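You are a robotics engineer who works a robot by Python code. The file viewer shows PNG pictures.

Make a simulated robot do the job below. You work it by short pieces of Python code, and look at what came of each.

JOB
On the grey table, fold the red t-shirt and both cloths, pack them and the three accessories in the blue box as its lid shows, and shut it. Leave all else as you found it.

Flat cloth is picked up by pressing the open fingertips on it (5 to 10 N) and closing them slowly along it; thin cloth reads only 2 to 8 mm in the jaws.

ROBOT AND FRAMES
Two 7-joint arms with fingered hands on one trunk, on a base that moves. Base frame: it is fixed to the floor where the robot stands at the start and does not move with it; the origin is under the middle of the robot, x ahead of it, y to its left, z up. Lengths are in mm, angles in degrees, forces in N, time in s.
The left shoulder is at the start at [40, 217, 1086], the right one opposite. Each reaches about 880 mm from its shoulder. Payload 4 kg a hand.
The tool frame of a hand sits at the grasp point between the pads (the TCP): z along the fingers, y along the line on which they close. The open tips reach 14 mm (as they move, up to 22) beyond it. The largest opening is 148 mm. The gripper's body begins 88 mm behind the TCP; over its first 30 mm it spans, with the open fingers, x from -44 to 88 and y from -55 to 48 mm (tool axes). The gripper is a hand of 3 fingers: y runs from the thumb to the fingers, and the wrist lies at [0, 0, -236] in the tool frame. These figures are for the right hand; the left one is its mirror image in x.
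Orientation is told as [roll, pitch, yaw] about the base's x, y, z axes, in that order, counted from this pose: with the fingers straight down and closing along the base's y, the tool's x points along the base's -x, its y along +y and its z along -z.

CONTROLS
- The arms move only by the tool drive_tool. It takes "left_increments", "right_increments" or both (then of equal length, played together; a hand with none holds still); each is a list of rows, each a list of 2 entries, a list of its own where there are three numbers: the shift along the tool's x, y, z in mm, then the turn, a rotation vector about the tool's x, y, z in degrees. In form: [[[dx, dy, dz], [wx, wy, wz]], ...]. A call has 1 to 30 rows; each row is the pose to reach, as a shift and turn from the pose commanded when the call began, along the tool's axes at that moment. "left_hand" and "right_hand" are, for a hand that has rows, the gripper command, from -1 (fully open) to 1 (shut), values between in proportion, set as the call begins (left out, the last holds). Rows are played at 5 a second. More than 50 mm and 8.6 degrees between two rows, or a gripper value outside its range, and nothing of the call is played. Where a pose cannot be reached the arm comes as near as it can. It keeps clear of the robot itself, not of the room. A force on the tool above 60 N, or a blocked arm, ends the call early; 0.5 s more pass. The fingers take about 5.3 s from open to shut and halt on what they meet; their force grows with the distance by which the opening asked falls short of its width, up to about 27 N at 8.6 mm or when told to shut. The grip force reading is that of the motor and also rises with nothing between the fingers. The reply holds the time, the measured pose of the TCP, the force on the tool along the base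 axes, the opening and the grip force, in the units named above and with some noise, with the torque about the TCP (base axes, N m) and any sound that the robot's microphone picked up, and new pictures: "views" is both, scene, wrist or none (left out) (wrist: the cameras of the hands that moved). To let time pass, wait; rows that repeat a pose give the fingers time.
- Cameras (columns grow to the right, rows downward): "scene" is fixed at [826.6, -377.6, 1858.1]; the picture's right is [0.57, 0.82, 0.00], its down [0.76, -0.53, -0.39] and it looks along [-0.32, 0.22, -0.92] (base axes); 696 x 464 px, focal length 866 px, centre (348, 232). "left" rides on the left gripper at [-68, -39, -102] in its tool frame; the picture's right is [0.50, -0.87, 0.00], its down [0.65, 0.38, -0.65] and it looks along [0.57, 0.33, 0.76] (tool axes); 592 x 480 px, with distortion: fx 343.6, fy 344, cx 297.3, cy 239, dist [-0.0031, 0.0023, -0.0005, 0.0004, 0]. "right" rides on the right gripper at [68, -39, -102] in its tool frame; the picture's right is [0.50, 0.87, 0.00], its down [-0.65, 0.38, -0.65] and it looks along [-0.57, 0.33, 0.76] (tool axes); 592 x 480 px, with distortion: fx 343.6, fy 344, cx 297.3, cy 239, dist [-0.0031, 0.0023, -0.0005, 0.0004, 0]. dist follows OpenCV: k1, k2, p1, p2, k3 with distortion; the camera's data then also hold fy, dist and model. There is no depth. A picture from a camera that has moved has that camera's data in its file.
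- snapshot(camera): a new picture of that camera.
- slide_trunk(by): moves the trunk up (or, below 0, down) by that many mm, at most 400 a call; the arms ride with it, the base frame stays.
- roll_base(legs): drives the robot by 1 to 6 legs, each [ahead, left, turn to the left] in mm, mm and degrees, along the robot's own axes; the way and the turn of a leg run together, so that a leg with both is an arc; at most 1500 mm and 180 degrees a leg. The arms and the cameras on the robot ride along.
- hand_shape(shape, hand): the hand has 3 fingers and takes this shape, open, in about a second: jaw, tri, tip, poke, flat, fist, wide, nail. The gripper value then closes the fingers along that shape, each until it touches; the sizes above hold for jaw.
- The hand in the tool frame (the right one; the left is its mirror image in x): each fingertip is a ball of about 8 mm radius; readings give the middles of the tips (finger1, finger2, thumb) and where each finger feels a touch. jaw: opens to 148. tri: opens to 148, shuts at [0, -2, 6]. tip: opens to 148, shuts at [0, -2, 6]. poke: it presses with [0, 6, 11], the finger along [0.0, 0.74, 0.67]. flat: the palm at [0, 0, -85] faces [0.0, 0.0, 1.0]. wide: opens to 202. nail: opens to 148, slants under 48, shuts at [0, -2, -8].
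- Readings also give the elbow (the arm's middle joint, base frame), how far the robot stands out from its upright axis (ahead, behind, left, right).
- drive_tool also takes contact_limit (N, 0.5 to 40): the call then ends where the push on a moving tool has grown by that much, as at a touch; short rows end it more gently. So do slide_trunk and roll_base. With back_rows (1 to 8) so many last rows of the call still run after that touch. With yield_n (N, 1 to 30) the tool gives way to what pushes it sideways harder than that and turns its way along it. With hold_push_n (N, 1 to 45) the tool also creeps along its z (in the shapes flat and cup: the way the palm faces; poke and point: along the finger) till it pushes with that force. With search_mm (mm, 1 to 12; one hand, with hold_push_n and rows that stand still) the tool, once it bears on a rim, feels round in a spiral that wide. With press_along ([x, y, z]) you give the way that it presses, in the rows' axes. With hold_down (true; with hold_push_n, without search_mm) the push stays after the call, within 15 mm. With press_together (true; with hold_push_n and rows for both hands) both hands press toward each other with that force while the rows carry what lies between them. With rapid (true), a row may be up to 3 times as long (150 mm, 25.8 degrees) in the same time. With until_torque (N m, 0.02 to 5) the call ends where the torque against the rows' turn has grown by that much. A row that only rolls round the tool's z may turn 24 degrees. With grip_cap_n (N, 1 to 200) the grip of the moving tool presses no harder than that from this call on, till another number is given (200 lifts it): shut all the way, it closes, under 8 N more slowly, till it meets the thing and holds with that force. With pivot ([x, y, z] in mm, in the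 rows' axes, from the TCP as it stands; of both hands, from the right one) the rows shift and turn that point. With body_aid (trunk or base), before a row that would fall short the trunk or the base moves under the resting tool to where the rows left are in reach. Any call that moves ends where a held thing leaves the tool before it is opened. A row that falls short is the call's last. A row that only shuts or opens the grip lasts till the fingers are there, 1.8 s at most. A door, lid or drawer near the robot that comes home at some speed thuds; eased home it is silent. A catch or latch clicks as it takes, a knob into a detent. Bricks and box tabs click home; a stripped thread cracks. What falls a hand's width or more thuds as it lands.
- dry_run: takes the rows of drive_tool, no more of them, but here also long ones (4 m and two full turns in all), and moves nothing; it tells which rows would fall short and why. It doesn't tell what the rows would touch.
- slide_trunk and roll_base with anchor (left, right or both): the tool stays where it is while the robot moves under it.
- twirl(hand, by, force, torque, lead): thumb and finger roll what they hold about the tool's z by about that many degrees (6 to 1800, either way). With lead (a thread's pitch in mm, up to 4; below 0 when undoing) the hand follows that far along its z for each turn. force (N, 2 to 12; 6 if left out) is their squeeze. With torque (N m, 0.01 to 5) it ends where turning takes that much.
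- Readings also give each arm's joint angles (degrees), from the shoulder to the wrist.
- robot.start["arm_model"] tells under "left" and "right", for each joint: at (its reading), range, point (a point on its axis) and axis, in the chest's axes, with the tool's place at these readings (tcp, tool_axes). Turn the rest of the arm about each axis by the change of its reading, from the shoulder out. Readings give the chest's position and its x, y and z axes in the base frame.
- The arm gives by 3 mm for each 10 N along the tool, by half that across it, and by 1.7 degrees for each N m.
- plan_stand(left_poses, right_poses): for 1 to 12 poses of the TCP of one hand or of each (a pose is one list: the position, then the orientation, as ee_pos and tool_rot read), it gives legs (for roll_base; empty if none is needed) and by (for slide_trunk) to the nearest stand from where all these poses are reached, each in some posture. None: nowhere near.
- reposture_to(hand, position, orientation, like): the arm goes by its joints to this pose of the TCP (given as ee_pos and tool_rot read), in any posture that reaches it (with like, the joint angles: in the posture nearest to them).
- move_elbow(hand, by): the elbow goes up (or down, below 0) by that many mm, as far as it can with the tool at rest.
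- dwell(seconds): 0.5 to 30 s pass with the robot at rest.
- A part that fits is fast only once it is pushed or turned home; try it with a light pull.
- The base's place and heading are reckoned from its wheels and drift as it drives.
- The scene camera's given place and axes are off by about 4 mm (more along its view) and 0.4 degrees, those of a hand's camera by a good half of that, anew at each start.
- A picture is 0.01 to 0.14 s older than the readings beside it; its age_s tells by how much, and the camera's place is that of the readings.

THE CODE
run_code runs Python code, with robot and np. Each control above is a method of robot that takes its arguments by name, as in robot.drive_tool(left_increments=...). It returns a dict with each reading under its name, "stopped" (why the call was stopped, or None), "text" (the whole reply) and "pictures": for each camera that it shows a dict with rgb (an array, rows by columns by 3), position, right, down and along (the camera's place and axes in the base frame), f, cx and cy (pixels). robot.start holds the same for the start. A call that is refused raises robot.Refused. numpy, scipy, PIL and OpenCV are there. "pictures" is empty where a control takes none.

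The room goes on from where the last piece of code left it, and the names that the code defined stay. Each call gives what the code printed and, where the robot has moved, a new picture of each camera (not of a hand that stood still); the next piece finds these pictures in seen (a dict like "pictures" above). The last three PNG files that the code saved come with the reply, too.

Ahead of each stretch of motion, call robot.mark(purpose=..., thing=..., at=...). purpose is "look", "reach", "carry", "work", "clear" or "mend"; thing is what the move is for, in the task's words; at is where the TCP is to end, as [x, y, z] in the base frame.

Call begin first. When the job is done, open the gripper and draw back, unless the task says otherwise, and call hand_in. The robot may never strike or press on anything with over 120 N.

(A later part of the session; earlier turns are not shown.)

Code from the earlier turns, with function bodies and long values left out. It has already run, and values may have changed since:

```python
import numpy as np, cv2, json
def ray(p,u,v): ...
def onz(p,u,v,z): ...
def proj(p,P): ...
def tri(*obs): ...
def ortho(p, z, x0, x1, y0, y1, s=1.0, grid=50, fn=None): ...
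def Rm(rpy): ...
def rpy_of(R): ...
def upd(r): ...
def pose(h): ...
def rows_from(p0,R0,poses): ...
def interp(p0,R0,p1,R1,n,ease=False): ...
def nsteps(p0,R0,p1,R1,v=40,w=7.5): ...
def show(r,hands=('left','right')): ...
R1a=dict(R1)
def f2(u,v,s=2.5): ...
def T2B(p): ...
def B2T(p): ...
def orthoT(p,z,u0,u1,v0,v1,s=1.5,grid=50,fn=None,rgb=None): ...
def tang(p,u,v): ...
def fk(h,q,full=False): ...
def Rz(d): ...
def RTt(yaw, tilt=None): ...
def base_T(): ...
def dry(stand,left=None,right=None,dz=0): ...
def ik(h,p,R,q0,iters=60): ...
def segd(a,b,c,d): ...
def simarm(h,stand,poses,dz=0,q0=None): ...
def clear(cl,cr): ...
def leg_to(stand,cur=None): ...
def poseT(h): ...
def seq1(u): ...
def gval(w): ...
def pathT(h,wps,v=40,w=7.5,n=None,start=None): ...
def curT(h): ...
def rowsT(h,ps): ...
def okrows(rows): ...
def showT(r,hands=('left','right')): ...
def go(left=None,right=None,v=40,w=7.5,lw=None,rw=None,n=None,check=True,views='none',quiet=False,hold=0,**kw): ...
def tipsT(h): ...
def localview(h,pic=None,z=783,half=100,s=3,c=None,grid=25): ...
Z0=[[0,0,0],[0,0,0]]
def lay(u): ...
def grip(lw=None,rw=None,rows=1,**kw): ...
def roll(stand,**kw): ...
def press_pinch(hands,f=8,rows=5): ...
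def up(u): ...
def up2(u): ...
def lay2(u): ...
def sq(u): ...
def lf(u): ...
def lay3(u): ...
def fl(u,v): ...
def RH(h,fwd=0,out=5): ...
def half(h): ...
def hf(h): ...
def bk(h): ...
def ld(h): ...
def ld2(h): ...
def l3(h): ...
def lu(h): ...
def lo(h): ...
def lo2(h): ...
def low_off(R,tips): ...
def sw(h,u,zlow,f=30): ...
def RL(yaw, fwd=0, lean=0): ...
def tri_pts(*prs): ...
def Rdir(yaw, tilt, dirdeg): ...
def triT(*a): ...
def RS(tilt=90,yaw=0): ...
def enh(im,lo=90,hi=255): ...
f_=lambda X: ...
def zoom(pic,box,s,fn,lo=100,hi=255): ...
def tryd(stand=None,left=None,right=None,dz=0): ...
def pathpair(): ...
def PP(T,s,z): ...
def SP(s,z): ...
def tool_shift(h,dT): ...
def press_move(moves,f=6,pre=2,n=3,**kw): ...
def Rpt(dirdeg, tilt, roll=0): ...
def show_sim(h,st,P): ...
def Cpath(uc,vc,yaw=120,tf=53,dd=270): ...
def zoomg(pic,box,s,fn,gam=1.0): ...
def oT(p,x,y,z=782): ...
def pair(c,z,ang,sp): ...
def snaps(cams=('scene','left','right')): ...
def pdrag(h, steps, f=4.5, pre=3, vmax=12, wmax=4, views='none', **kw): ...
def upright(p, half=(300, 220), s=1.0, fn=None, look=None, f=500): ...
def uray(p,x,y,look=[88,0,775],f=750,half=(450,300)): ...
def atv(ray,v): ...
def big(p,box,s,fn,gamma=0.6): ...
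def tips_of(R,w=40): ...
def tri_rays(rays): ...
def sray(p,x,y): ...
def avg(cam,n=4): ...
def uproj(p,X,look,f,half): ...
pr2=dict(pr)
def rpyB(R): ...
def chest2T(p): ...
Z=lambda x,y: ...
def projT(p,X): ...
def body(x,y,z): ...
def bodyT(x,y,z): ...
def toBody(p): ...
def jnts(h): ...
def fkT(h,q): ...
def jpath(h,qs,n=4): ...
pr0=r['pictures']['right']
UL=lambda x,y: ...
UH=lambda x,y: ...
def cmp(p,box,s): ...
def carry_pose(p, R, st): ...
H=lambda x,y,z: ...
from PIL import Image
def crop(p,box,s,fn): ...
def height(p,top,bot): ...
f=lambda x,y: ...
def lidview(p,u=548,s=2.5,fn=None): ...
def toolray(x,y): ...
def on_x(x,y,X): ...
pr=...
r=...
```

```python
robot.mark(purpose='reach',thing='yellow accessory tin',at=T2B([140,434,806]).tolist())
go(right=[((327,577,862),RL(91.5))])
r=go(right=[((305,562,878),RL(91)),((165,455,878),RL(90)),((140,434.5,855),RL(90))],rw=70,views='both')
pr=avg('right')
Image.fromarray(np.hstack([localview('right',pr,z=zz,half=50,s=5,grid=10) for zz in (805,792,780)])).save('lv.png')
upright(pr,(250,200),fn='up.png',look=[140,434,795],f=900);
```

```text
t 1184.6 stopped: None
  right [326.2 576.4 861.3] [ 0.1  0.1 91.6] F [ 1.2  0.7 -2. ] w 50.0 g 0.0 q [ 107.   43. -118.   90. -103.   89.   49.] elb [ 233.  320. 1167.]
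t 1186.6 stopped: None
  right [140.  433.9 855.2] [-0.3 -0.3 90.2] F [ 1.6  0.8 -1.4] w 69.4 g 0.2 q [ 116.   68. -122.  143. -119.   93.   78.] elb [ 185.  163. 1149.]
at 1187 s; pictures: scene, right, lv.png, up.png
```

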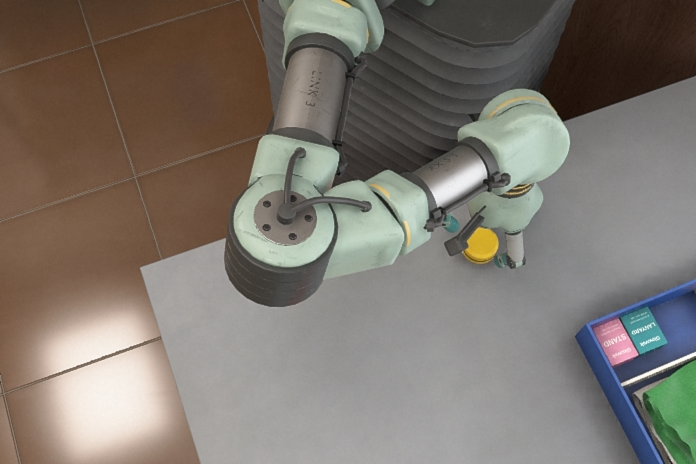

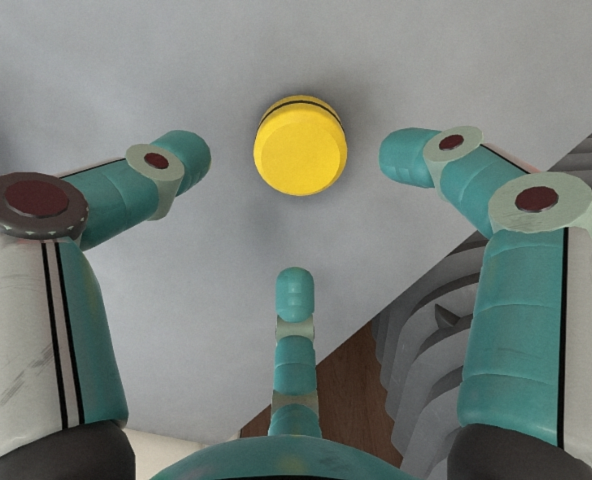

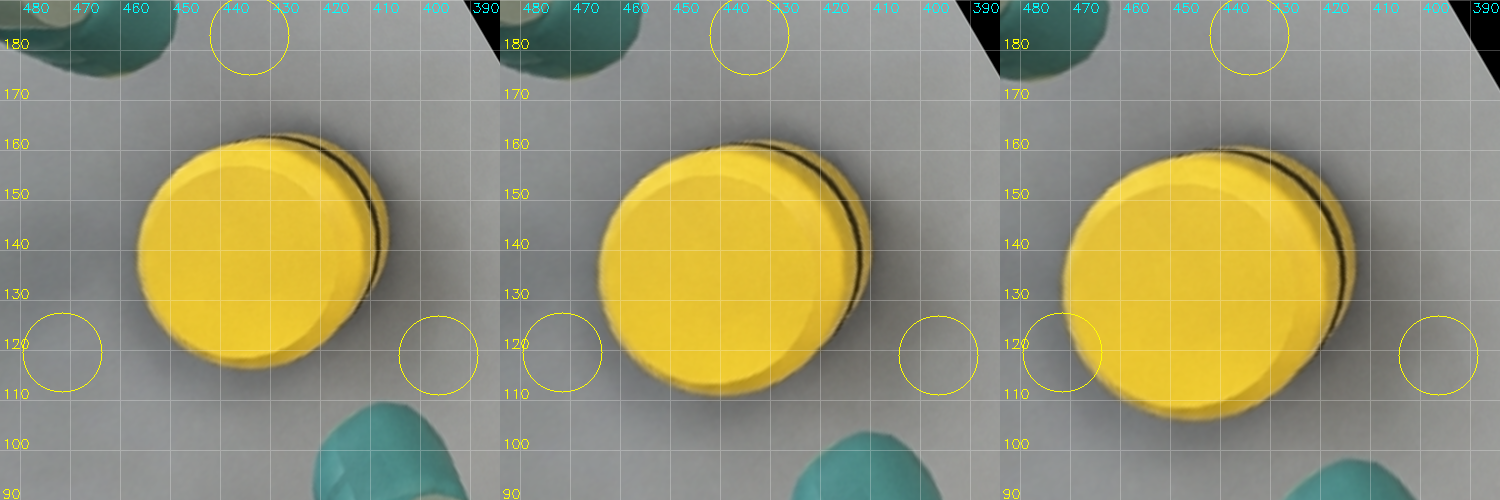

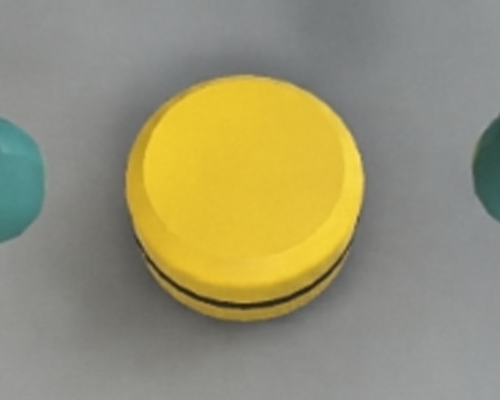

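```python
go(right=[((138.8,435.3,828),RL(90)),((138.8,435.3,804),RL(90))],v=20,rw=58)
r=upd(robot.drive_tool(right_increments=[Z0]*2,right_hand=1,grip_cap_n=7,views='wrist'))
showT(r,['right']); print(r.get('right_touch'), r['right_fingertips'])
if r.get('right_touch') and all(t is not None for t in r['right_touch']) and 36<r['right_width']<50:
    robot.mark(purpose='carry',thing='yellow accessory tin',at=T2B([325,631,824]).tolist())
    r=go(right=[((141,437,840),RL(90)),((175,475,878),RL(90)),((305,612,882),RL(91.5)),((325,631,866),RL(91.5))],v=38,views='both')
    pr=avg('right'); print(tipsT('right'), r.get('right_touch'))
    z=poseT('right')[0][2]
    Image.fromarray(np.hstack([localview('right',pr,z=zz,half=80,s=3,grid=10) for zz in (836,823,812)])).save('lv.png')
```

```text
t 1187.8 stopped: None
  right [138.7 434.9 803.5] [ 0.  -0.1 89.8] F [ 1.2  0.5 -1.3] w 57.5 g 0.1 q [ 105.   67. -122.  142. -127.   88.   83.] elb [ 194.  173. 1122.]
t 1189.2 stopped: None
  right [138.5 434.8 803. ] [ 0.1 -0.1 89.9] F [ 1.5  0.6 -1. ] w 43.2 g 7.2 q [ 105.   67. -122.  142. -127.   88.   83.] elb [ 194.  173. 1122.]
[[20.5, 10.8, 4.8], [-19.1, 12.0, 6.0], [0.0, -21.7, 5.2]] [[25.4, 13.9, 4.7], [-23.3, 14.5, 6.0], [0.2, -27.8, 5.6]]
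t 1191.9 stopped: None
  right [324.2 630.7 865.7] [ 0.   0.1 91.3] F [ 1.6 -0.  -2.6] w 43.2 g 7.0 q [ 104.   35. -113.   82. -104.   92.   49.] elb [ 235.  370. 1159.]
[array([311.2, 603.2, 859.9]), array([310.2, 654.1, 861.1]), array([352. , 631.2, 860.1])] [[22.2, 11.4, 5.9], [-17.6, 12.0, 5.6], [0.6, -23.1, 5.2]]
at 1192 s; pictures: scene, right, lv.png
```

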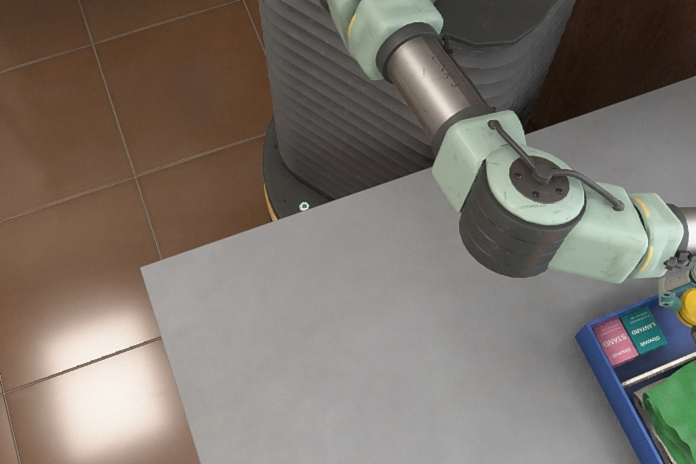

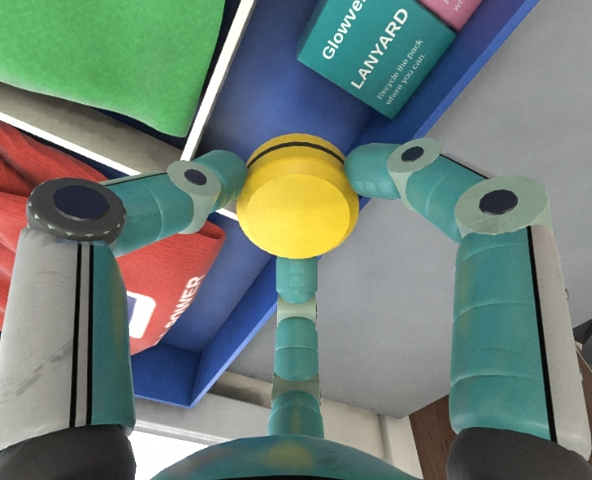

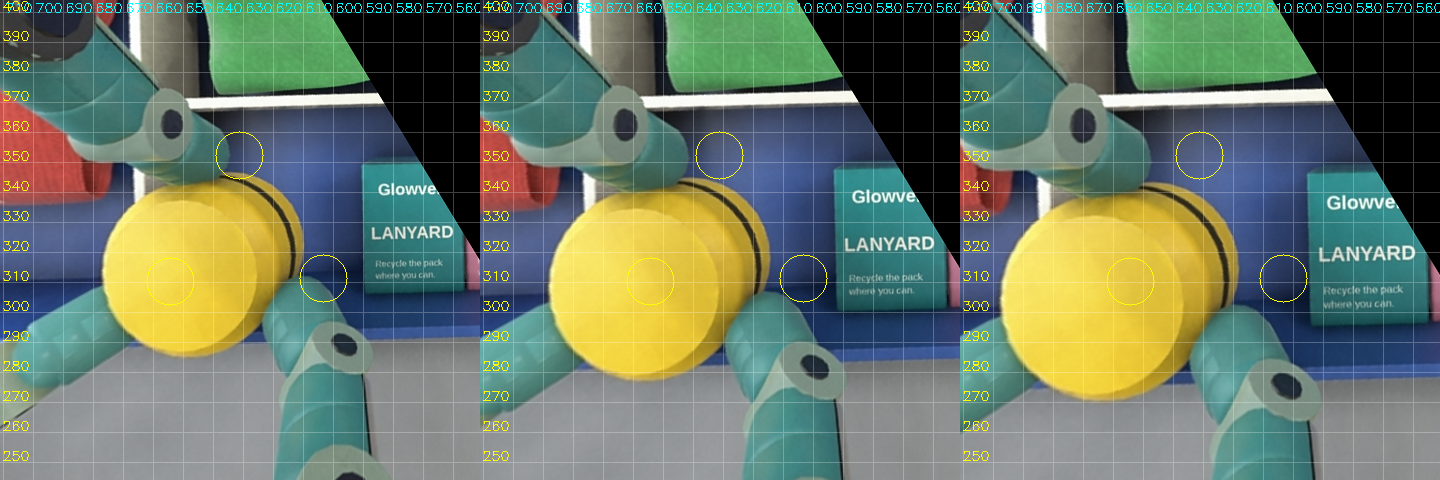

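```python
r=go(right=[((325,633,848),RL(91.5)),((324.7,633,832),RL(91.5)),((324.5,633,823),RL(91.5))],v=9,contact_limit=4)
print(r.get('right_touch'))
if not r['stopped']:
    r=go(right=[((324.5,633,823),RL(91.5))],n=3,rw=49,views='both')
    print(tipsT('right'),r.get('right_touch'))
    Image.fromarray(np.hstack([localview('right',r['pictures']['right'],z=zz,half=80,s=3,grid=10) for zz in (807,823)])).save('lv.png')
```

```text
t 1194.2 stopped: None
  right [324.8 632.9 822.8] [-0.1  0.  91.3] F [ 1.   0.2 -1.7] w 42.7 g 7.0 q [  99.   35. -113.   82. -106.   88.   51.] elb [ 239.  375. 1133.]
[[21.4, 12.1, 6.3], [-17.0, 12.1, 5.6], [1.7, -22.0, 5.0]]
t 1195.5 stopped: None
  right [324.8 632.6 822.7] [-0.1  0.  91.3] F [ 1.2  0.4 -1.3] w 45.9 g 0.0 q [  99.   35. -113.   82. -106.   88.   51.] elb [ 239.  375. 1133.]
[array([309.3, 604.1, 816.5]), array([309.1, 658.5, 816.4]), array([356.1, 632.9, 816.5])] None
at 1196 s; pictures: scene, right, lv.png
```

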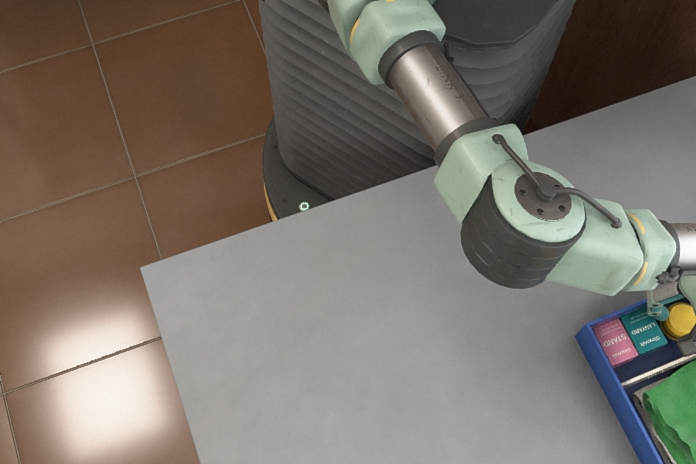

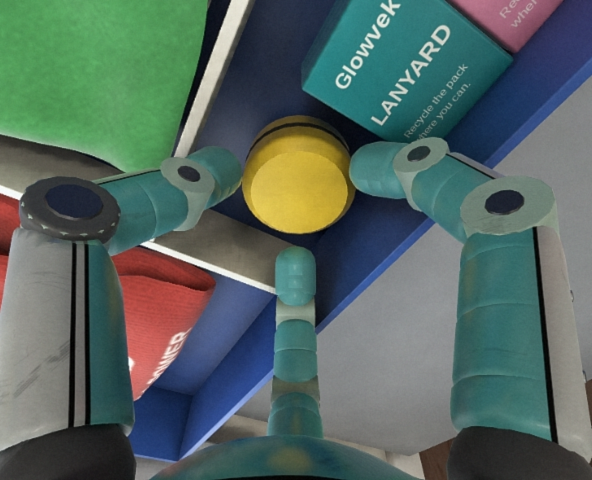

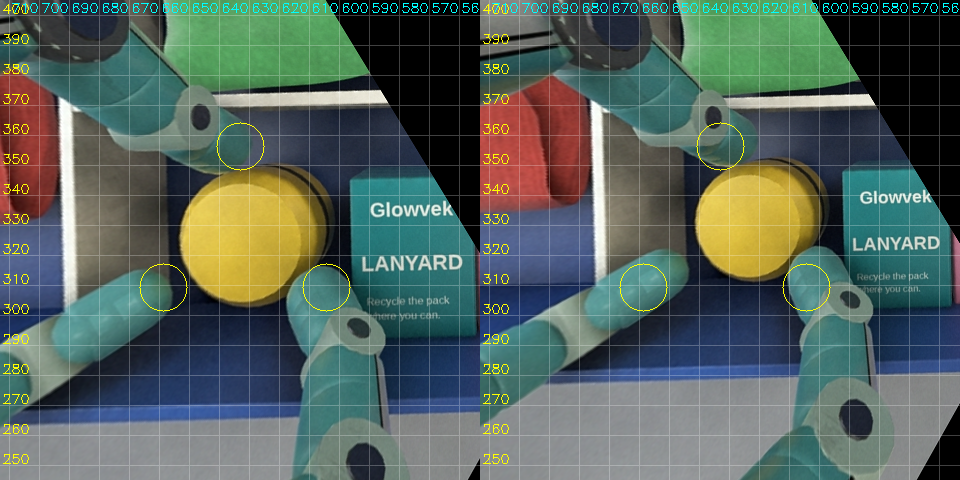

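```python
robot.mark(purpose='reach',thing='blue box lid',at=T2B([565,690,1100]).tolist())
go(right=[((325,633,865),RL(91.5))])
r=go(right=[((335,645,920),RL(91,12)),((385,680,1010),RL(90,42))],rw=70,views='both')
pr=avg('right'); PA=pr
orthoT(pr,810,270,580,480,900,2.6,50,fn='o.png')
upright(pr,(450,380),fn='up.png',look=[480,700,900],f=400);
```

```text
t 1196.5 stopped: None
  right [324.8 632.1 864.5] [-0.1  0.  91.3] F [ 1.6  0.1 -2.3] w 48.3 g 0.1 q [ 104.   35. -113.   82. -104.   92.   49.] elb [ 236.  372. 1157.]
t 1198.5 stopped: None
  right [ 384.5  679.9 1010.6] [-42.   -0.2  90.1] F [ 1.8  0.6 -1.9] w 69.1 g 0.0 q [ 121.   26. -122.   94. -133.   92.   74.] elb [ 199.  408. 1256.]
at 1198 s; pictures: scene, right, o.png, up.png
```

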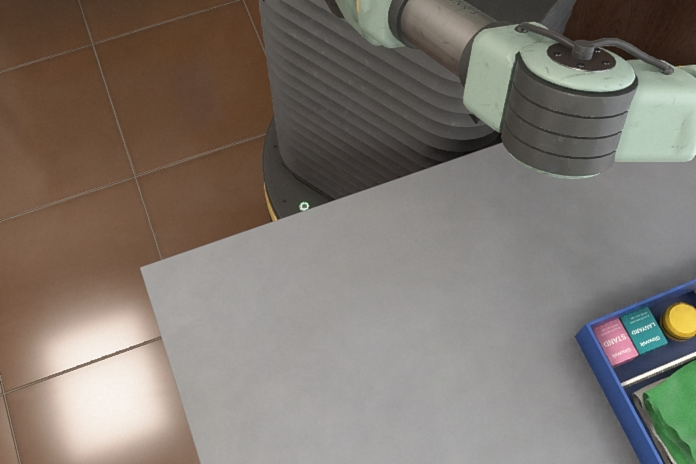

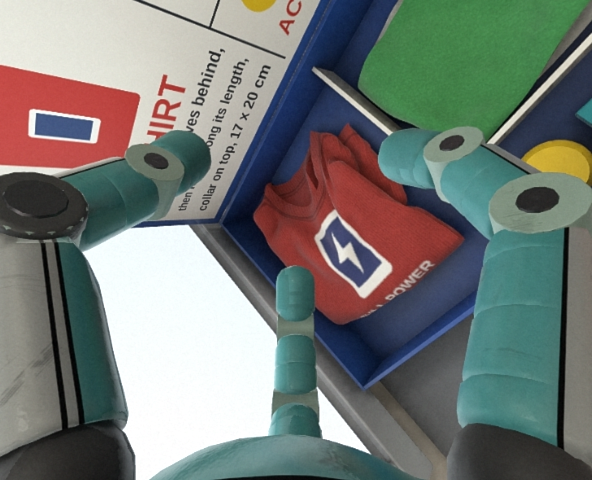

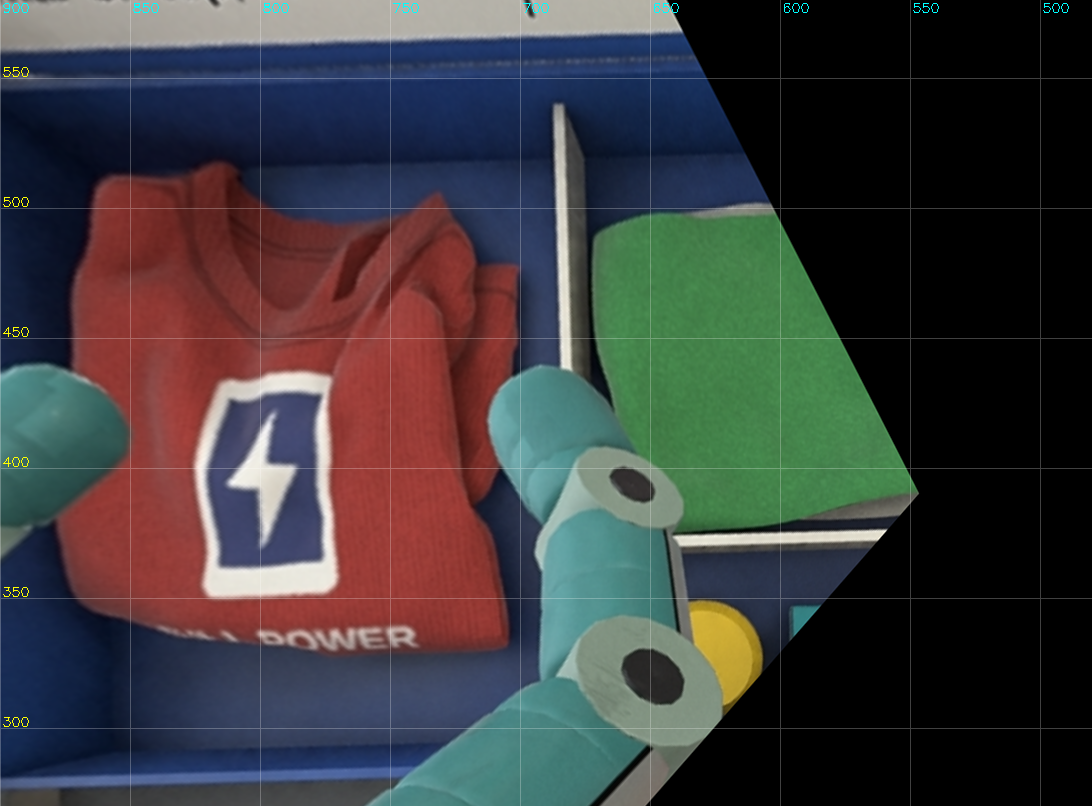

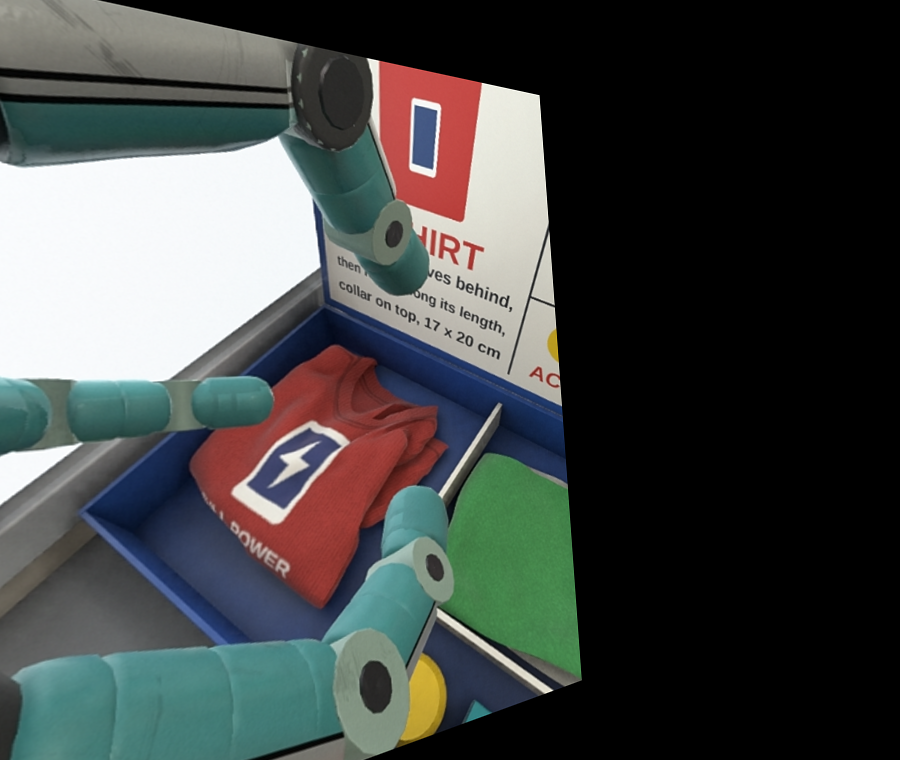

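```python
P=T2B([565,690,1095]); ims=[]
for k,v in list(globals().items()):
    if isinstance(v,dict) and 'rgb' in v and v['rgb'].shape[1]==592 and k not in('v',):
        d=(P-v['position'])@np.array(v['along'])
        if d>0:
            x,y=proj(v,P[None])[0]
            if 0<x<592 and 0<y<480: print(k,int(x),int(y),int(d),B2T(v['position'])); ims.append(crop(v,(int(x)-50,int(y)-50,int(x)+50,int(y)+50),4,None))
if ims:
    W=Image.new('RGB',(400*min(4,len(ims)),400*((len(ims)+3)//4)))
    for i,m in enumerate(ims): W.paste(m,(400*(i%4),400*(i//4)))
    W.save('tabs.png')
def arcP(phi,rho=263,uh=540,zh=838,v=690): return np.array([uh-rho*np.cos(np.radians(phi)),v,zh+rho*np.sin(np.radians(phi))])
for dz in (0,100,200):
  for th0 in (20,35,45):
    P_=[((480,690,1130),RL(90,th0))]+[(arcP(ph),RL(90,th0+(70-th0)*(97-ph)/97)) for ph in (97,85,70,55,40,25,10,0)]
    print(dz,th0,tryd(None,right=P_,dz=dz)[:200])
```

```text
R1 414 422 530 [ 115.9  256.3 1170.1]
R1a 414 422 530 [ 115.9  256.3 1170.1]
pr0 469 234 841 [ 308.8 -194.   898.3]
pr2 448 19 605 [  6.5 190.4 937.2]
0 20 right hand would fall short: row 1, 2, 3, 9 (row 1: the arm is stretched; short by 23.0 mm and 3.0 degrees; another posture of the arm reaches the last pose; with body_aid the robot looks for a place 
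0 35 right hand would fall short: row 2, 3, 9 (row 2: the arm is stretched; short by 58.0 mm and 0.0 degrees; another posture of the arm reaches the last pose; with body_aid the robot looks for a place fro
0 45 right hand would fall short: row 2, 9 (row 2: the arm is stretched; short by 8.0 mm and 0.0 degrees; another posture of the arm reaches the last pose; with body_aid the robot looks for a place from wh
100 20 right hand would fall short: row 2, 3, 8, 9 (row 2: the arm is stretched; short by 92.0 mm and 0.0 degrees; another posture of the arm reaches the last pose; with body_aid the robot looks for a place 
100 35 right hand would fall short: row 2, 8, 9 (row 2: the arm is stretched; short by 22.0 mm and 0.0 degrees; another posture of the arm reaches the last pose; with body_aid the robot looks for a place fro
100 45 right hand would fall short: row 8, 9 (row 8: joint 3, 5 at its end (1 is at the shoulder); short by 47.0 mm and 3.0 degrees; another posture of the arm reaches the last pose; with body_aid the robot 
200 20 right hand would fall short: row 2, 3, 8, 9 (row 2: the arm is stretched; short by 71.0 mm and 0.0 degrees; another posture of the arm reaches the last pose; with body_aid the robot looks for a place 
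200 35 right hand would fall short: row 2, 7, 8, 9 (row 2: the arm is stretched; short by 11.0 mm and 0.0 degrees; another posture of the arm reaches the last pose; with body_aid the robot looks for a place 
200 45 right hand would fall short: row 7, 8, 9 (row 7: joint 3, 5 at its end (1 is at the shoulder); short by 47.0 mm and 3.0 degrees; another posture of the arm reaches the last pose; with body_aid the rob
at 1198 s; pictures: scene, tabs.png
```

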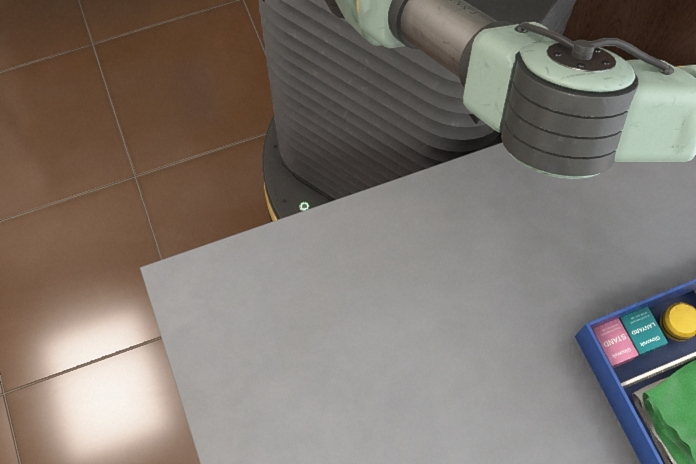

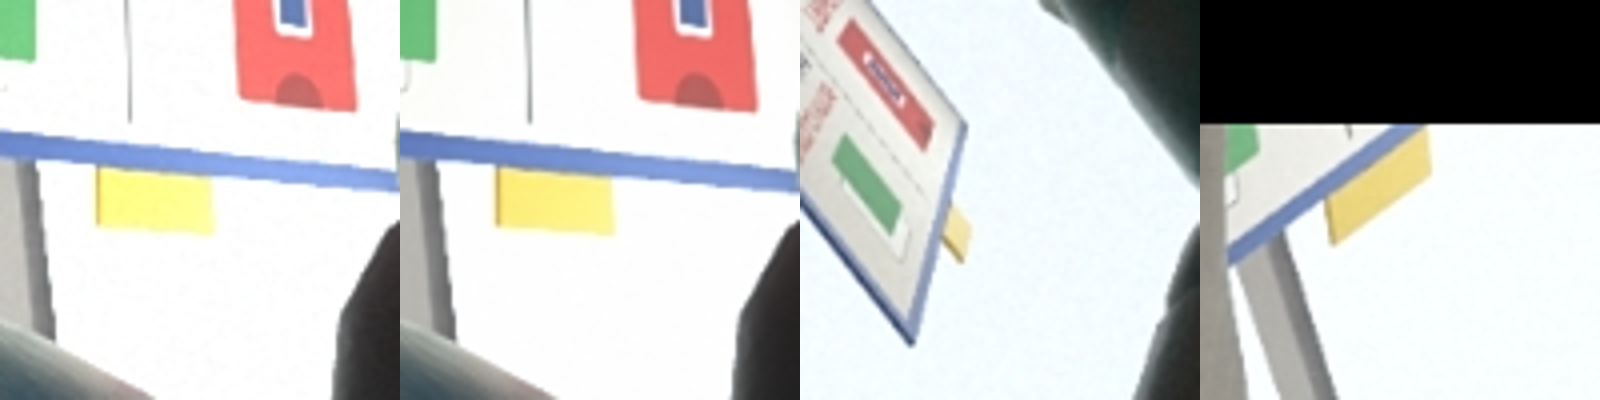

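```python
def px(x0,y0,X,Y): return (x0-50+X/4-.5,y0-50+Y/4-.5)
A={'outR':(px(414,422,97,226),px(469,234,160,263),px(448,19,133,245)),
   'outL':(px(414,422,213,234),px(469,234,172,229),px(448,19,232,174)),
   'inR':(px(414,422,98,167),px(469,234,141,240),px(448,19,125,198))}
for k,(a,b,c) in A.items():
    print(k,triT((R1a,*a),(pr0,*b),(pr2,*c)), triT((R1a,*a),(pr0,*b)), triT((R1a,*a),(pr2,*c)))
# lid's left edge in the present picture: rays through the hinge corner and a point up the edge
for x,y in [(222,224),(140,228)]:
    C=B2T(PA['position']); Q=oT(PA,x,y,836); d=Q-C
    for vv in (872,877,882): print((x,y),vv,C+d*(vv-C[1])/d[1])
crop(PA,(100,150,320,300),5,'z.png')
```

```text
outR (array([ 606.4,  676.4, 1100.3]), [5.0, 1.7, 5.6]) (array([ 604.1,  668. , 1099.9]), [0.2, 0.2]) (array([ 604.4,  675.2, 1099.4]), [5.2, 5.2])
outL (array([ 603.9,  735.3, 1101.1]), [5.0, 3.0, 5.8]) (array([ 601.1,  725.4, 1100.9]), [1.0, 1.0]) (array([ 602.8,  735. , 1099.6]), [5.2, 5.2])
inR (array([ 602.3,  676.3, 1080.5]), [4.6, 3.5, 5.4]) (array([ 599.9,  668. , 1080.6]), [1.7, 1.7]) (array([ 599.2,  674.6, 1078.8]), [4.6, 4.6])
(222, 224) 872 [519.1 872.  847.8]
(222, 224) 877 [522.4 877.  842.7]
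(222, 224) 882 [525.7 882.  837.6]
(140, 228) 872 [539.3 872.  938.4]
(140, 228) 877 [543. 877. 935.]
(140, 228) 882 [546.7 882.  931.7]
at 1198 s; pictures: z.png
```

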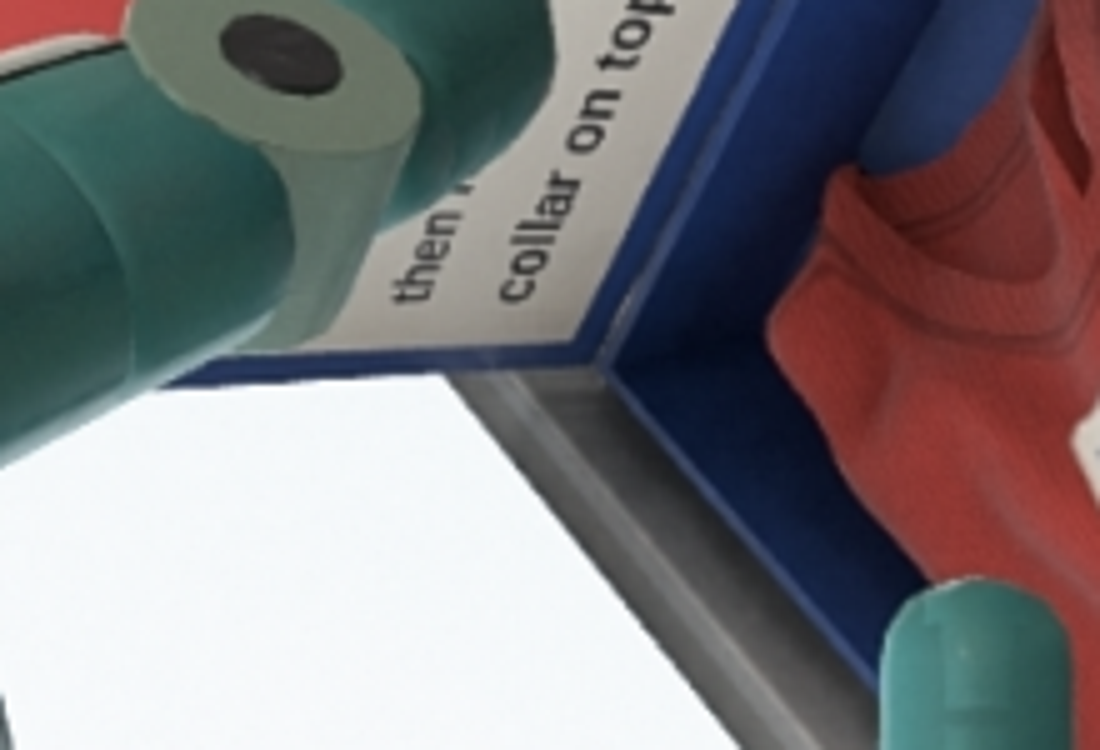

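```python
from scipy.spatial.transform import Rotation as Rot
LID=dict(H=np.array([538.,692.,836.]),yaw=1.7)
def lidax(phi):
    a=np.radians(phi); Rb=Rz(LID['yaw'])
    return Rb@np.array([-np.cos(a),0,np.sin(a)]),Rb@np.array([0,1.,0]),Rb@np.array([np.sin(a),0,np.cos(a)])
def cageR(phi,de,psi):
    er,ev,no=lidax(phi); d,p=np.radians([de,psi])
    m=-er*np.cos(p)+ev*np.sin(p); z=m*np.cos(d)+no*np.sin(d); y=m*np.sin(d)-no*np.cos(d)
    return np.stack([np.cross(y,z),y,z],1)
def chain(w):
    r=.5*w+7.5; out=[]
    for a in np.radians([30,150,270]):
        e=np.array([np.cos(a),np.sin(a),0]); Zz=np.array([0,0,1.])
        j1=np.interp(r,[8,36,41,82],[20.4,45.5,48,80]); j2=np.interp(r,[8,36,41,82],[41.7,61.7,62.7,68])
        out.append([e*r+6*Zz,e*j1-14*Zz,e*j2-44*Zz,e*41-88*Zz])
    return out
def toLid(P,phi): er,ev,no=lidax(phi); d=np.array(P)-LID['H']; return np.array([d@er,d@ev,d@no])
def cage(phi,de,psi,w,rho_t=None,rho_f=None,dv=0,dn=0):
    R=cageR(phi,de,psi); er,ev,no=lidax(phi); t=[R@c[0] for c in chain(w)]
    f=min(t[:2],key=lambda x:x@er)
    rho=rho_t-t[2]@er if rho_t else rho_f-f@er
    v_=dv-(t[2]@ev if rho_t else (t[2]@ev+f@ev)/2)
    n=2+dn-(t[2]@no+f@no)/2
    return LID['H']+er*rho+ev*v_+no*n,R
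def boxd(q,lo,hi): return np.linalg.norm(np.maximum(0,np.maximum(np.array(lo)-q,q-np.array(hi))))
def clear(pose,phi,w):
    p,R=pose; out=[]
    for c in chain(w):
        pts=[c[i]+(c[i+1]-c[i])*s for i in range(3) for s in np.linspace(0,1,8)]
        ql=[toLid(p+R@x,phi) for x in pts]; qb=[toLid(p+R@x,0) for x in pts]
        out.append((round(min(min(boxd(q,[0,-190,0],[250,190,4]),boxd(q,[250,-29,0],[271,29,4])) for q in ql)-8,1),round(min(boxd(q,[0,-190,-56],[251,190,0]) for q in qb)-8,1)))
    return out
print(np.round(cageR(90,45,0)-Rz(1.7)@RL(90,45),2).max())
plan=[(103,45,35,55,259,None),(92,38,35,55,257,None),(80,28,35,55,257,None),(65,15,35,32,255,None),(50,3,35,25,None,250),(35,-10,35,25,None,250),(20,-22,35,25,None,251),(11,-28,35,25,None,254),(5,-30,35,25,None,262),(0,-30,35,25,None,262.5)]
PP=[]
for ph,de,ps_,w,rt,rf in plan:
    q=cage(ph,de,ps_,w,rt,rf); PP.append(q)
    print(ph,q[0].round(0),[toLid(q[0]+q[1]@c[0],ph).round(0).tolist() for c in chain(w)],[(float(a),float(b)) for a,b in clear(q,ph,w)])
pre=(PP[0][0]+lidax(103)[0]*62,PP[0][1])
print(pre[0],tryd(None,right=[pre]+PP))
```

```text
-0.0
103 [ 584.  705. 1074.] [[211.0, -4.0, -17.0], [246.0, 46.0, -17.0], [259.0, -0.0, 21.0]] [(8.6, 203.9), (8.6, 238.5), (2.6, 251.8)]
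92 [ 538.  702. 1079.] [[213.0, -6.0, -19.0], [248.0, 43.0, -19.0], [257.0, -0.0, 23.0]] [(10.7, 205.7), (10.7, 240.4), (6.4, 250.0)]
80 [ 486.  697. 1079.] [[219.0, -11.0, -21.0], [254.0, 39.0, -21.0], [257.0, 0.0, 25.0]] [(13.2, 204.4), (13.6, 238.7), (12.5, 249.5)]
65 [ 426.  689. 1065.] [[236.0, -11.0, -15.0], [259.0, 22.0, -15.0], [255.0, 0.0, 19.0]] [(7.0, 199.4), (7.0, 220.6), (7.0, 231.1)]
50 [ 365.  691. 1037.] [[250.0, -7.0, -13.0], [270.0, 22.0, -13.0], [261.0, 7.0, 17.0]] [(5.0, 175.2), (5.0, 190.4), (5.0, 203.0)]
35 [321. 689. 986.] [[250.0, -9.0, -13.0], [270.0, 20.0, -13.0], [256.0, 9.0, 17.0]] [(4.8, 124.9), (4.8, 136.3), (4.8, 152.4)]
20 [291. 688. 925.] [[251.0, -10.0, -12.0], [271.0, 18.0, -12.0], [252.0, 10.0, 16.0]] [(1.6, 66.7), (3.9, 73.8), (3.9, 93.0)]
11 [279. 687. 887.] [[254.0, -11.0, -11.0], [274.0, 17.0, -11.0], [252.0, 11.0, 15.0]] [(-1.0, 29.4), (3.6, 37.8), (3.2, 55.1)]
5 [267. 687. 860.] [[262.0, -11.0, -11.0], [282.0, 17.0, -11.0], [260.0, 11.0, 15.0]] [(-1.6, 8.2), (7.5, 25.6), (3.0, 30.1)]
0 [265. 687. 837.] [[263.0, -11.0, -11.0], [282.0, 17.0, -11.0], [260.0, 11.0, 15.0]] [(-1.4, 3.5), (7.8, 23.4), (3.0, 9.6)]
[ 597.8  705.5 1134.3] right hand would fall short: row 1, 2, 8, 9, 10, 11 (row 1: joint 4 at its end (1 is at the shoulder); short by 40.0 mm and 5.0 degrees; another posture of the arm reaches the last pose; with body_aid the robot looks for a place from which the rows are in reach)
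at 1198 s; pictures: scene
```

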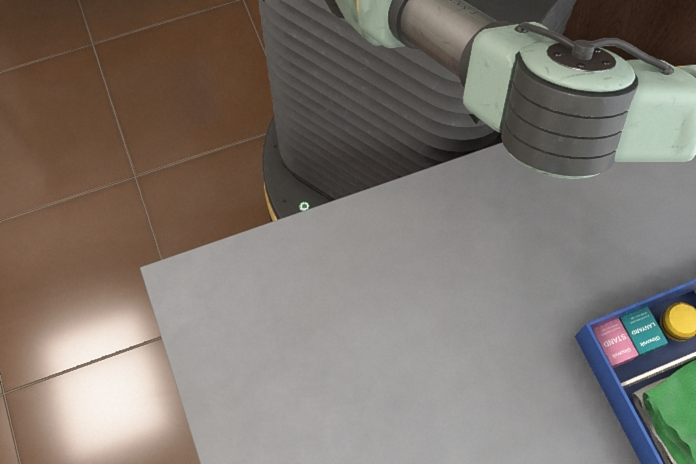

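```python
def mkplan(d0,p0,d1,p1,w1=28):
    out=[]
    for ph,s,w,rt,rf in [(103,0,60,259,None),(92,.1,60,257,None),(80,.22,60,257,None),(65,.4,w1+8,255,None),(50,.58,w1,None,248),(35,.76,w1,None,249),(20,.92,w1,None,251),(11,1,w1,None,254),(5,1,w1,None,262),(0,1,w1,None,262.5)]:
        out.append((ph,d0+(d1-d0)*s,p0+(p1-p0)*s,w,rt,rf))
    return out
import re
def short(t): 
    m=re.search(r'fall short: (row [\d, ]+) \((.*?);',t); return 'OK' if 'every row' in t else (m.group(1)+' '+m.group(2) if m else t[:100])
for dz in (0,):
  for d0,p0 in ((52,35),):
    for d1 in (-15,-25):
      for p1 in (-20,0,20,50,65,80):
        pl_=mkplan(d0,p0,d1,p1); PP=[cage(*a) for a in pl_]
        pre=(PP[0][0]-PP[0][1][:,2]*60,PP[0][1])
        print(dz,d0,p0,d1,p1,short(tryd(None,right=[pre]+PP,dz=dz)))
print([(j['range']) for j in robot.start['arm_model']['right']['joints']] if 'joints' in robot.start['arm_model']['right'] else robot.start['arm_model']['right'].keys())
```

```text
0 52 35 -15 -20 OK
0 52 35 -15 0 row 10, 11 row 10: joint 3, 5 at its end (1 is at the shoulder)
0 52 35 -15 20 row 8, 9, 10, 11 row 8: joint 3, 5 at its end (1 is at the shoulder)
0 52 35 -15 50 row 7, 8, 9, 10, 11 row 7: joint 5 at its end (1 is at the shoulder)
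0 52 35 -15 65 OK
0 52 35 -15 80 OK
0 52 35 -25 -20 OK
0 52 35 -25 0 OK
0 52 35 -25 20 row 9, 10, 11 row 9: joint 3, 5 at its end (1 is at the shoulder)
0 52 35 -25 50 row 9, 10, 11 row 9: joint 5 at its end (1 is at the shoulder)
0 52 35 -25 65 OK
0 52 35 -25 80 OK
dict_keys(['at', 'range', 'point', 'axis', 'slides', 'tcp', 'tool_axes'])
at 1198 s; pictures: scene
```

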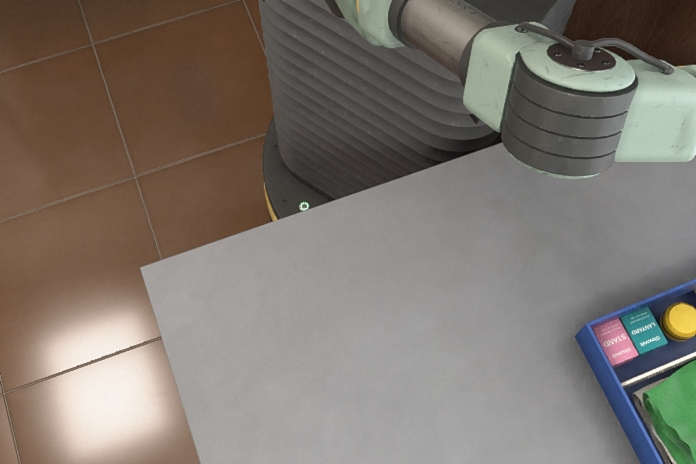

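```python
print(robot.start['arm_model']['right']['range'])
for d1,p1 in ((-20,-12),(-20,-20),(-22,65)):
    pl_=mkplan(52,35,d1,p1); PP=[cage(*a) for a in pl_]
    pre=(PP[0][0]-PP[0][1][:,2]*60,PP[0][1])
    print(d1,p1,short(tryd(None,right=[pre]+PP)))
    show_sim('right',tuple(base_T()),[pre]+PP)
    for a,q in zip(pl_,PP): print(a[0],[toLid(q[0]+q[1]@c[0],a[0]).round(0).tolist() for c in chain(a[3])],[(float(x),float(y)) for x,y in clear(q,a[0],a[3])])
```

```text
[[-66.0, 170.0], [-23.0, 147.0], [-147.0, 147.0], [2.0, 144.0], [-164.0, 164.0], [-164.0, 164.0], [-172.0, 172.0]]
-20 -12 OK
     [ 544.  686. 1110.] [112, 33, -102, 57, -117, 68, 63] 0.2 elb [223, 383, 1210] wr [392, 598, 1267]
     [ 583.  708. 1070.] [105, 25, -99, 38, -112, 62, 53] 0.2 elb [224, 439, 1178] wr [431, 620, 1227]
     [ 537.  703. 1074.] [109, 34, -104, 64, -123, 63, 67] 0.0 elb [228, 381, 1195] wr [379, 614, 1224]
     [ 487.  698. 1072.] [114, 38, -109, 82, -133, 68, 75] 0.0 elb [223, 352, 1213] wr [322, 613, 1218]
     [ 426.  690. 1061.] [120, 37, -116, 96, -139, 78, 78] 0.0 elb [213, 350, 1238] wr [256, 624, 1210]
     [ 368.  696. 1031.] [122, 29, -121, 105, -145, 90, 84] 0.0 elb [202, 391, 1259] wr [190, 659, 1180]
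     [328. 677. 980.] [121, 22, -127, 112, -150, 102, 93] 0.0 elb [195, 435, 1258] wr [142, 674, 1124]
     [296. 677. 922.] [115, 12, -131, 112, -153, 112, 103] 0.0 elb [186, 502, 1228] wr [103, 704, 1054]
     [283. 677. 885.] [110, 7, -134, 110, -156, 117, 110] 0.1 elb [178, 538, 1198] wr [85, 717, 1005]
     [271. 677. 858.] [106, 1, -139, 109, -161, 122, 116] 0.1 elb [164, 571, 1173] wr [61, 716, 958]
     [270. 676. 835.] [103, -5, -145, 107, -162, 122, 122] 4.7 elb [146, 599, 1151] wr [50, 718, 917]
103 [[204.0, -1.0, -15.0], [241.0, 52.0, -15.0], [259.0, -0.0, 19.0]] [(7.3, 196.6), (7.3, 233.8), (-1.8, 251.7)]
92 [[206.0, -8.0, -18.0], [239.0, 48.0, -18.0], [257.0, 0.0, 22.0]] [(10.0, 198.9), (10.0, 231.6), (2.7, 249.9)]
80 [[213.0, -16.0, -21.0], [240.0, 43.0, -21.0], [257.0, -0.0, 25.0]] [(12.7, 198.5), (12.7, 225.1), (8.8, 249.4)]
65 [[234.0, -17.0, -16.0], [247.0, 25.0, -16.0], [255.0, 0.0, 20.0]] [(7.6, 197.8), (7.6, 209.0), (7.6, 231.4)]
50 [[248.0, -9.0, -14.0], [253.0, 28.0, -14.0], [256.0, 9.0, 18.0]] [(5.9, 173.1), (5.9, 176.9), (5.9, 199.7)]
35 [[249.0, -28.0, -14.0], [249.0, 9.0, -14.0], [248.0, -9.0, 18.0]] [(6.1, 123.5), (6.1, 123.3), (6.1, 148.9)]
20 [[256.0, -27.0, -14.0], [251.0, 10.0, -14.0], [246.0, -10.0, 18.0]] [(5.6, 66.9), (5.6, 65.0), (5.6, 92.6)]
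11 [[262.0, -26.0, -13.0], [254.0, 10.0, -13.0], [247.0, -10.0, 17.0]] [(4.4, 30.0), (3.5, 27.6), (5.2, 56.0)]
5 [[270.0, -26.0, -13.0], [262.0, 10.0, -13.0], [255.0, -10.0, 17.0]] [(5.1, 13.5), (4.3, 6.8), (5.2, 31.4)]
0 [[270.0, -26.0, -13.0], [263.0, 10.0, -13.0], [256.0, -10.0, 17.0]] [(5.1, 11.2), (4.3, 3.5), (5.2, 9.8)]
-20 -20 OK
     [ 544.  686. 1110.] [112, 33, -102, 57, -117, 68, 63] 0.2 elb [223, 383, 1210] wr [392, 598, 1267]
     [ 583.  708. 1070.] [105, 25, -99, 38, -112, 62, 53] 0.2 elb [224, 439, 1178] wr [431, 620, 1227]
     [ 537.  703. 1074.] [110, 34, -105, 64, -123, 63, 67] 0.0 elb [228, 383, 1196] wr [379, 616, 1225]
     [ 487.  697. 1072.] [115, 37, -110, 81, -132, 69, 73] 0.0 elb [222, 357, 1216] wr [322, 618, 1220]
     [ 426.  690. 1060.] [121, 35, -117, 95, -139, 80, 76] 0.0 elb [210, 362, 1246] wr [255, 636, 1212]
     [ 369.  696. 1030.] [123, 26, -123, 102, -143, 93, 82] 0.0 elb [196, 412, 1266] wr [189, 678, 1180]
     [326. 677. 981.] [121, 18, -128, 108, -145, 105, 91] 0.0 elb [185, 461, 1263] wr [141, 700, 1124]
     [294. 678. 923.] [114, 8, -132, 106, -147, 115, 102] 0.0 elb [173, 526, 1227] wr [106, 734, 1053]
     [281. 678. 885.] [109, 3, -135, 103, -149, 119, 108] 0.0 elb [166, 559, 1195] wr [90, 748, 1004]
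     [269. 678. 859.] [105, -2, -139, 102, -154, 123, 115] 0.1 elb [152, 587, 1169] wr [67, 748, 957]
     [268. 678. 835.] [101, -6, -143, 100, -157, 125, 119] 0.0 elb [142, 606, 1141] wr [57, 747, 916]
103 [[204.0, -1.0, -15.0], [241.0, 52.0, -15.0], [259.0, -0.0, 19.0]] [(7.3, 196.6), (7.3, 233.8), (-1.8, 251.7)]
92 [[207.0, -9.0, -18.0], [238.0, 48.0, -18.0], [257.0, 0.0, 22.0]] [(10.0, 199.0), (10.0, 231.0), (2.7, 249.9)]
80 [[214.0, -17.0, -21.0], [239.0, 43.0, -21.0], [257.0, 0.0, 25.0]] [(12.7, 198.9), (12.7, 223.8), (8.9, 249.4)]
65 [[235.0, -18.0, -16.0], [245.0, 25.0, -16.0], [255.0, 0.0, 20.0]] [(7.6, 198.7), (7.6, 207.7), (7.6, 231.4)]
50 [[248.0, -9.0, -14.0], [250.0, 28.0, -14.0], [255.0, 9.0, 18.0]] [(5.9, 173.1), (5.9, 174.6), (5.9, 198.6)]
35 [[253.0, -28.0, -14.0], [249.0, 9.0, -14.0], [250.0, -9.0, 18.0]] [(6.1, 125.8), (6.1, 123.3), (6.1, 150.0)]
20 [[261.0, -26.0, -14.0], [251.0, 10.0, -14.0], [248.0, -10.0, 18.0]] [(5.6, 68.5), (5.6, 65.0), (5.6, 93.5)]
11 [[267.0, -24.0, -13.0], [254.0, 11.0, -13.0], [250.0, -11.0, 17.0]] [(4.9, 32.3), (3.5, 27.6), (5.2, 56.5)]
5 [[275.0, -24.0, -13.0], [262.0, 11.0, -13.0], [258.0, -11.0, 17.0]] [(5.7, 18.2), (4.2, 6.8), (5.2, 31.8)]
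0 [[275.0, -24.0, -13.0], [263.0, 11.0, -13.0], [259.0, -11.0, 17.0]] [(5.8, 16.2), (4.2, 3.5), (5.2, 10.7)]
-22 65 OK
     [ 544.  686. 1110.] [112, 33, -102, 57, -117, 68, 63] 0.2 elb [223, 383, 1210] wr [392, 598, 1267]
     [ 583.  708. 1070.] [105, 25, -99, 38, -112, 62, 53] 0.2 elb [224, 439, 1178] wr [431, 620, 1227]
     [ 537.  706. 1076.] [107, 37, -101, 68, -124, 58, 74] 0.0 elb [232, 362, 1183] wr [379, 598, 1214]
     [ 486.  702. 1075.] [108, 46, -101, 87, -136, 54, 87] 0.0 elb [231, 309, 1174] wr [330, 570, 1192]
     [ 426.  692. 1062.] [105, 55, -100, 104, -144, 48, 92] 0.0 elb [224, 256, 1151] wr [286, 528, 1159]
     [ 363.  688. 1038.] [101, 60, -100, 116, -151, 41, 92] 0.0 elb [216, 223, 1131] wr [249, 501, 1123]
     [317. 685. 987.] [96, 63, -103, 121, -157, 33, 87] 0.0 elb [211, 207, 1110] wr [231, 484, 1073]
     [285. 682. 927.] [86, 64, -100, 123, -162, 31, 74] 0.3 elb [210, 205, 1078] wr [215, 479, 1023]
     [272. 681. 887.] [71, 63, -87, 124, -162, 35, 57] 0.3 elb [204, 205, 1033] wr [204, 481, 991]
     [260. 681. 860.] [36, 56, -49, 125, -162, 47, 29] 2.7 elb [162, 203, 924] wr [181, 480, 956]
     [258. 681. 835.] [20, 45, -31, 124, -162, 51, 8] 2.1 elb [112, 217, 852] wr [172, 480, 924]
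103 [[204.0, -1.0, -15.0], [241.0, 52.0, -15.0], [259.0, -0.0, 19.0]] [(7.3, 196.6), (7.3, 233.8), (-1.8, 251.7)]
92 [[206.0, -1.0, -18.0], [246.0, 50.0, -18.0], [257.0, 0.0, 22.0]] [(10.0, 198.4), (10.0, 238.4), (2.4, 249.9)]
80 [[211.0, -2.0, -21.0], [254.0, 46.0, -21.0], [257.0, 0.0, 25.0]] [(12.8, 196.1), (13.2, 238.5), (8.4, 249.4)]
65 [[229.0, -4.0, -16.0], [261.0, 26.0, -16.0], [255.0, -0.0, 20.0]] [(7.7, 187.9), (7.7, 222.1), (7.7, 231.4)]
50 [[248.0, -4.0, -14.0], [278.0, 19.0, -14.0], [266.0, 4.0, 18.0]] [(5.9, 164.8), (7.4, 195.6), (5.9, 207.2)]
35 [[249.0, -6.0, -14.0], [281.0, 14.0, -14.0], [263.0, 6.0, 18.0]] [(6.1, 117.2), (9.0, 141.4), (6.1, 157.9)]
20 [[251.0, -8.0, -13.0], [284.0, 9.0, -13.0], [263.0, 8.0, 17.0]] [(4.9, 65.1), (10.8, 78.9), (5.5, 98.5)]
11 [[254.0, -9.0, -13.0], [288.0, 6.0, -13.0], [266.0, 9.0, 17.0]] [(-0.2, 27.8), (13.2, 46.1), (5.0, 59.7)]
5 [[262.0, -9.0, -13.0], [296.0, 6.0, -13.0], [274.0, 9.0, 17.0]] [(2.9, 6.9), (19.9, 38.6), (5.2, 37.5)]
0 [[262.0, -9.0, -13.0], [296.0, 6.0, -13.0], [274.0, 9.0, 17.0]] [(2.9, 2.0), (20.4, 37.3), (5.4, 20.8)]
at 1198 s; pictures: scene
```

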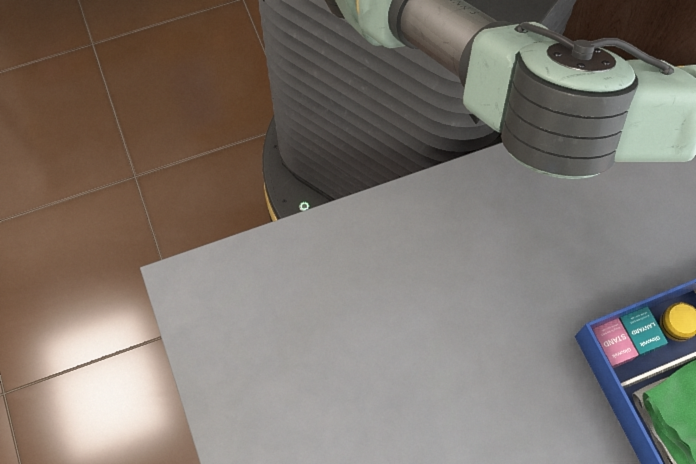

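```python
q0=cage(103,50,35,66,259,None,dn=2)
pre=(q0[0]-q0[1][:,2]*62,q0[1])
print(clear(pre,103,92))
r=go(right=[((470,682,1085),Rot.from_matrix(RL(90,42)).__class__.from_rotvec(0.6*Rot.from_matrix(pre[1]@RL(90,42).T).as_rotvec()).as_matrix()@RL(90,42))],rw=92,views='wrist')
PB=avg('right')
crop(PB,(0,0,592,480),1,'a.png')
r=go(right=[pre],views='wrist')
PC=avg('right')
crop(PC,(0,0,592,480),2,'b.png')
```

```text
[(np.float64(59.2), np.float64(224.3)), (np.float64(61.2), np.float64(276.1)), (np.float64(24.8), np.float64(292.2))]
t 1199.8 stopped: None
  right [ 469.9  681.  1085. ] [-38.1 -20.5  86.3] F [ 2.   1.1 -2.7] w 91.0 g 0.0 q [ 118.   33. -110.   76. -125.   80.   68.] elb [ 212.  367. 1237.]
t 1201.0 stopped: None
  right [ 545.3  683.9 1110.9] [-34.2 -33.8  82.6] F [ 2.1  0.8 -3.1] w 91.0 g 0.1 q [ 112.   32. -100.   53. -115.   70.   58.] elb [ 221.  385. 1210.]
at 1201 s; pictures: scene, right, a.png, b.png
```

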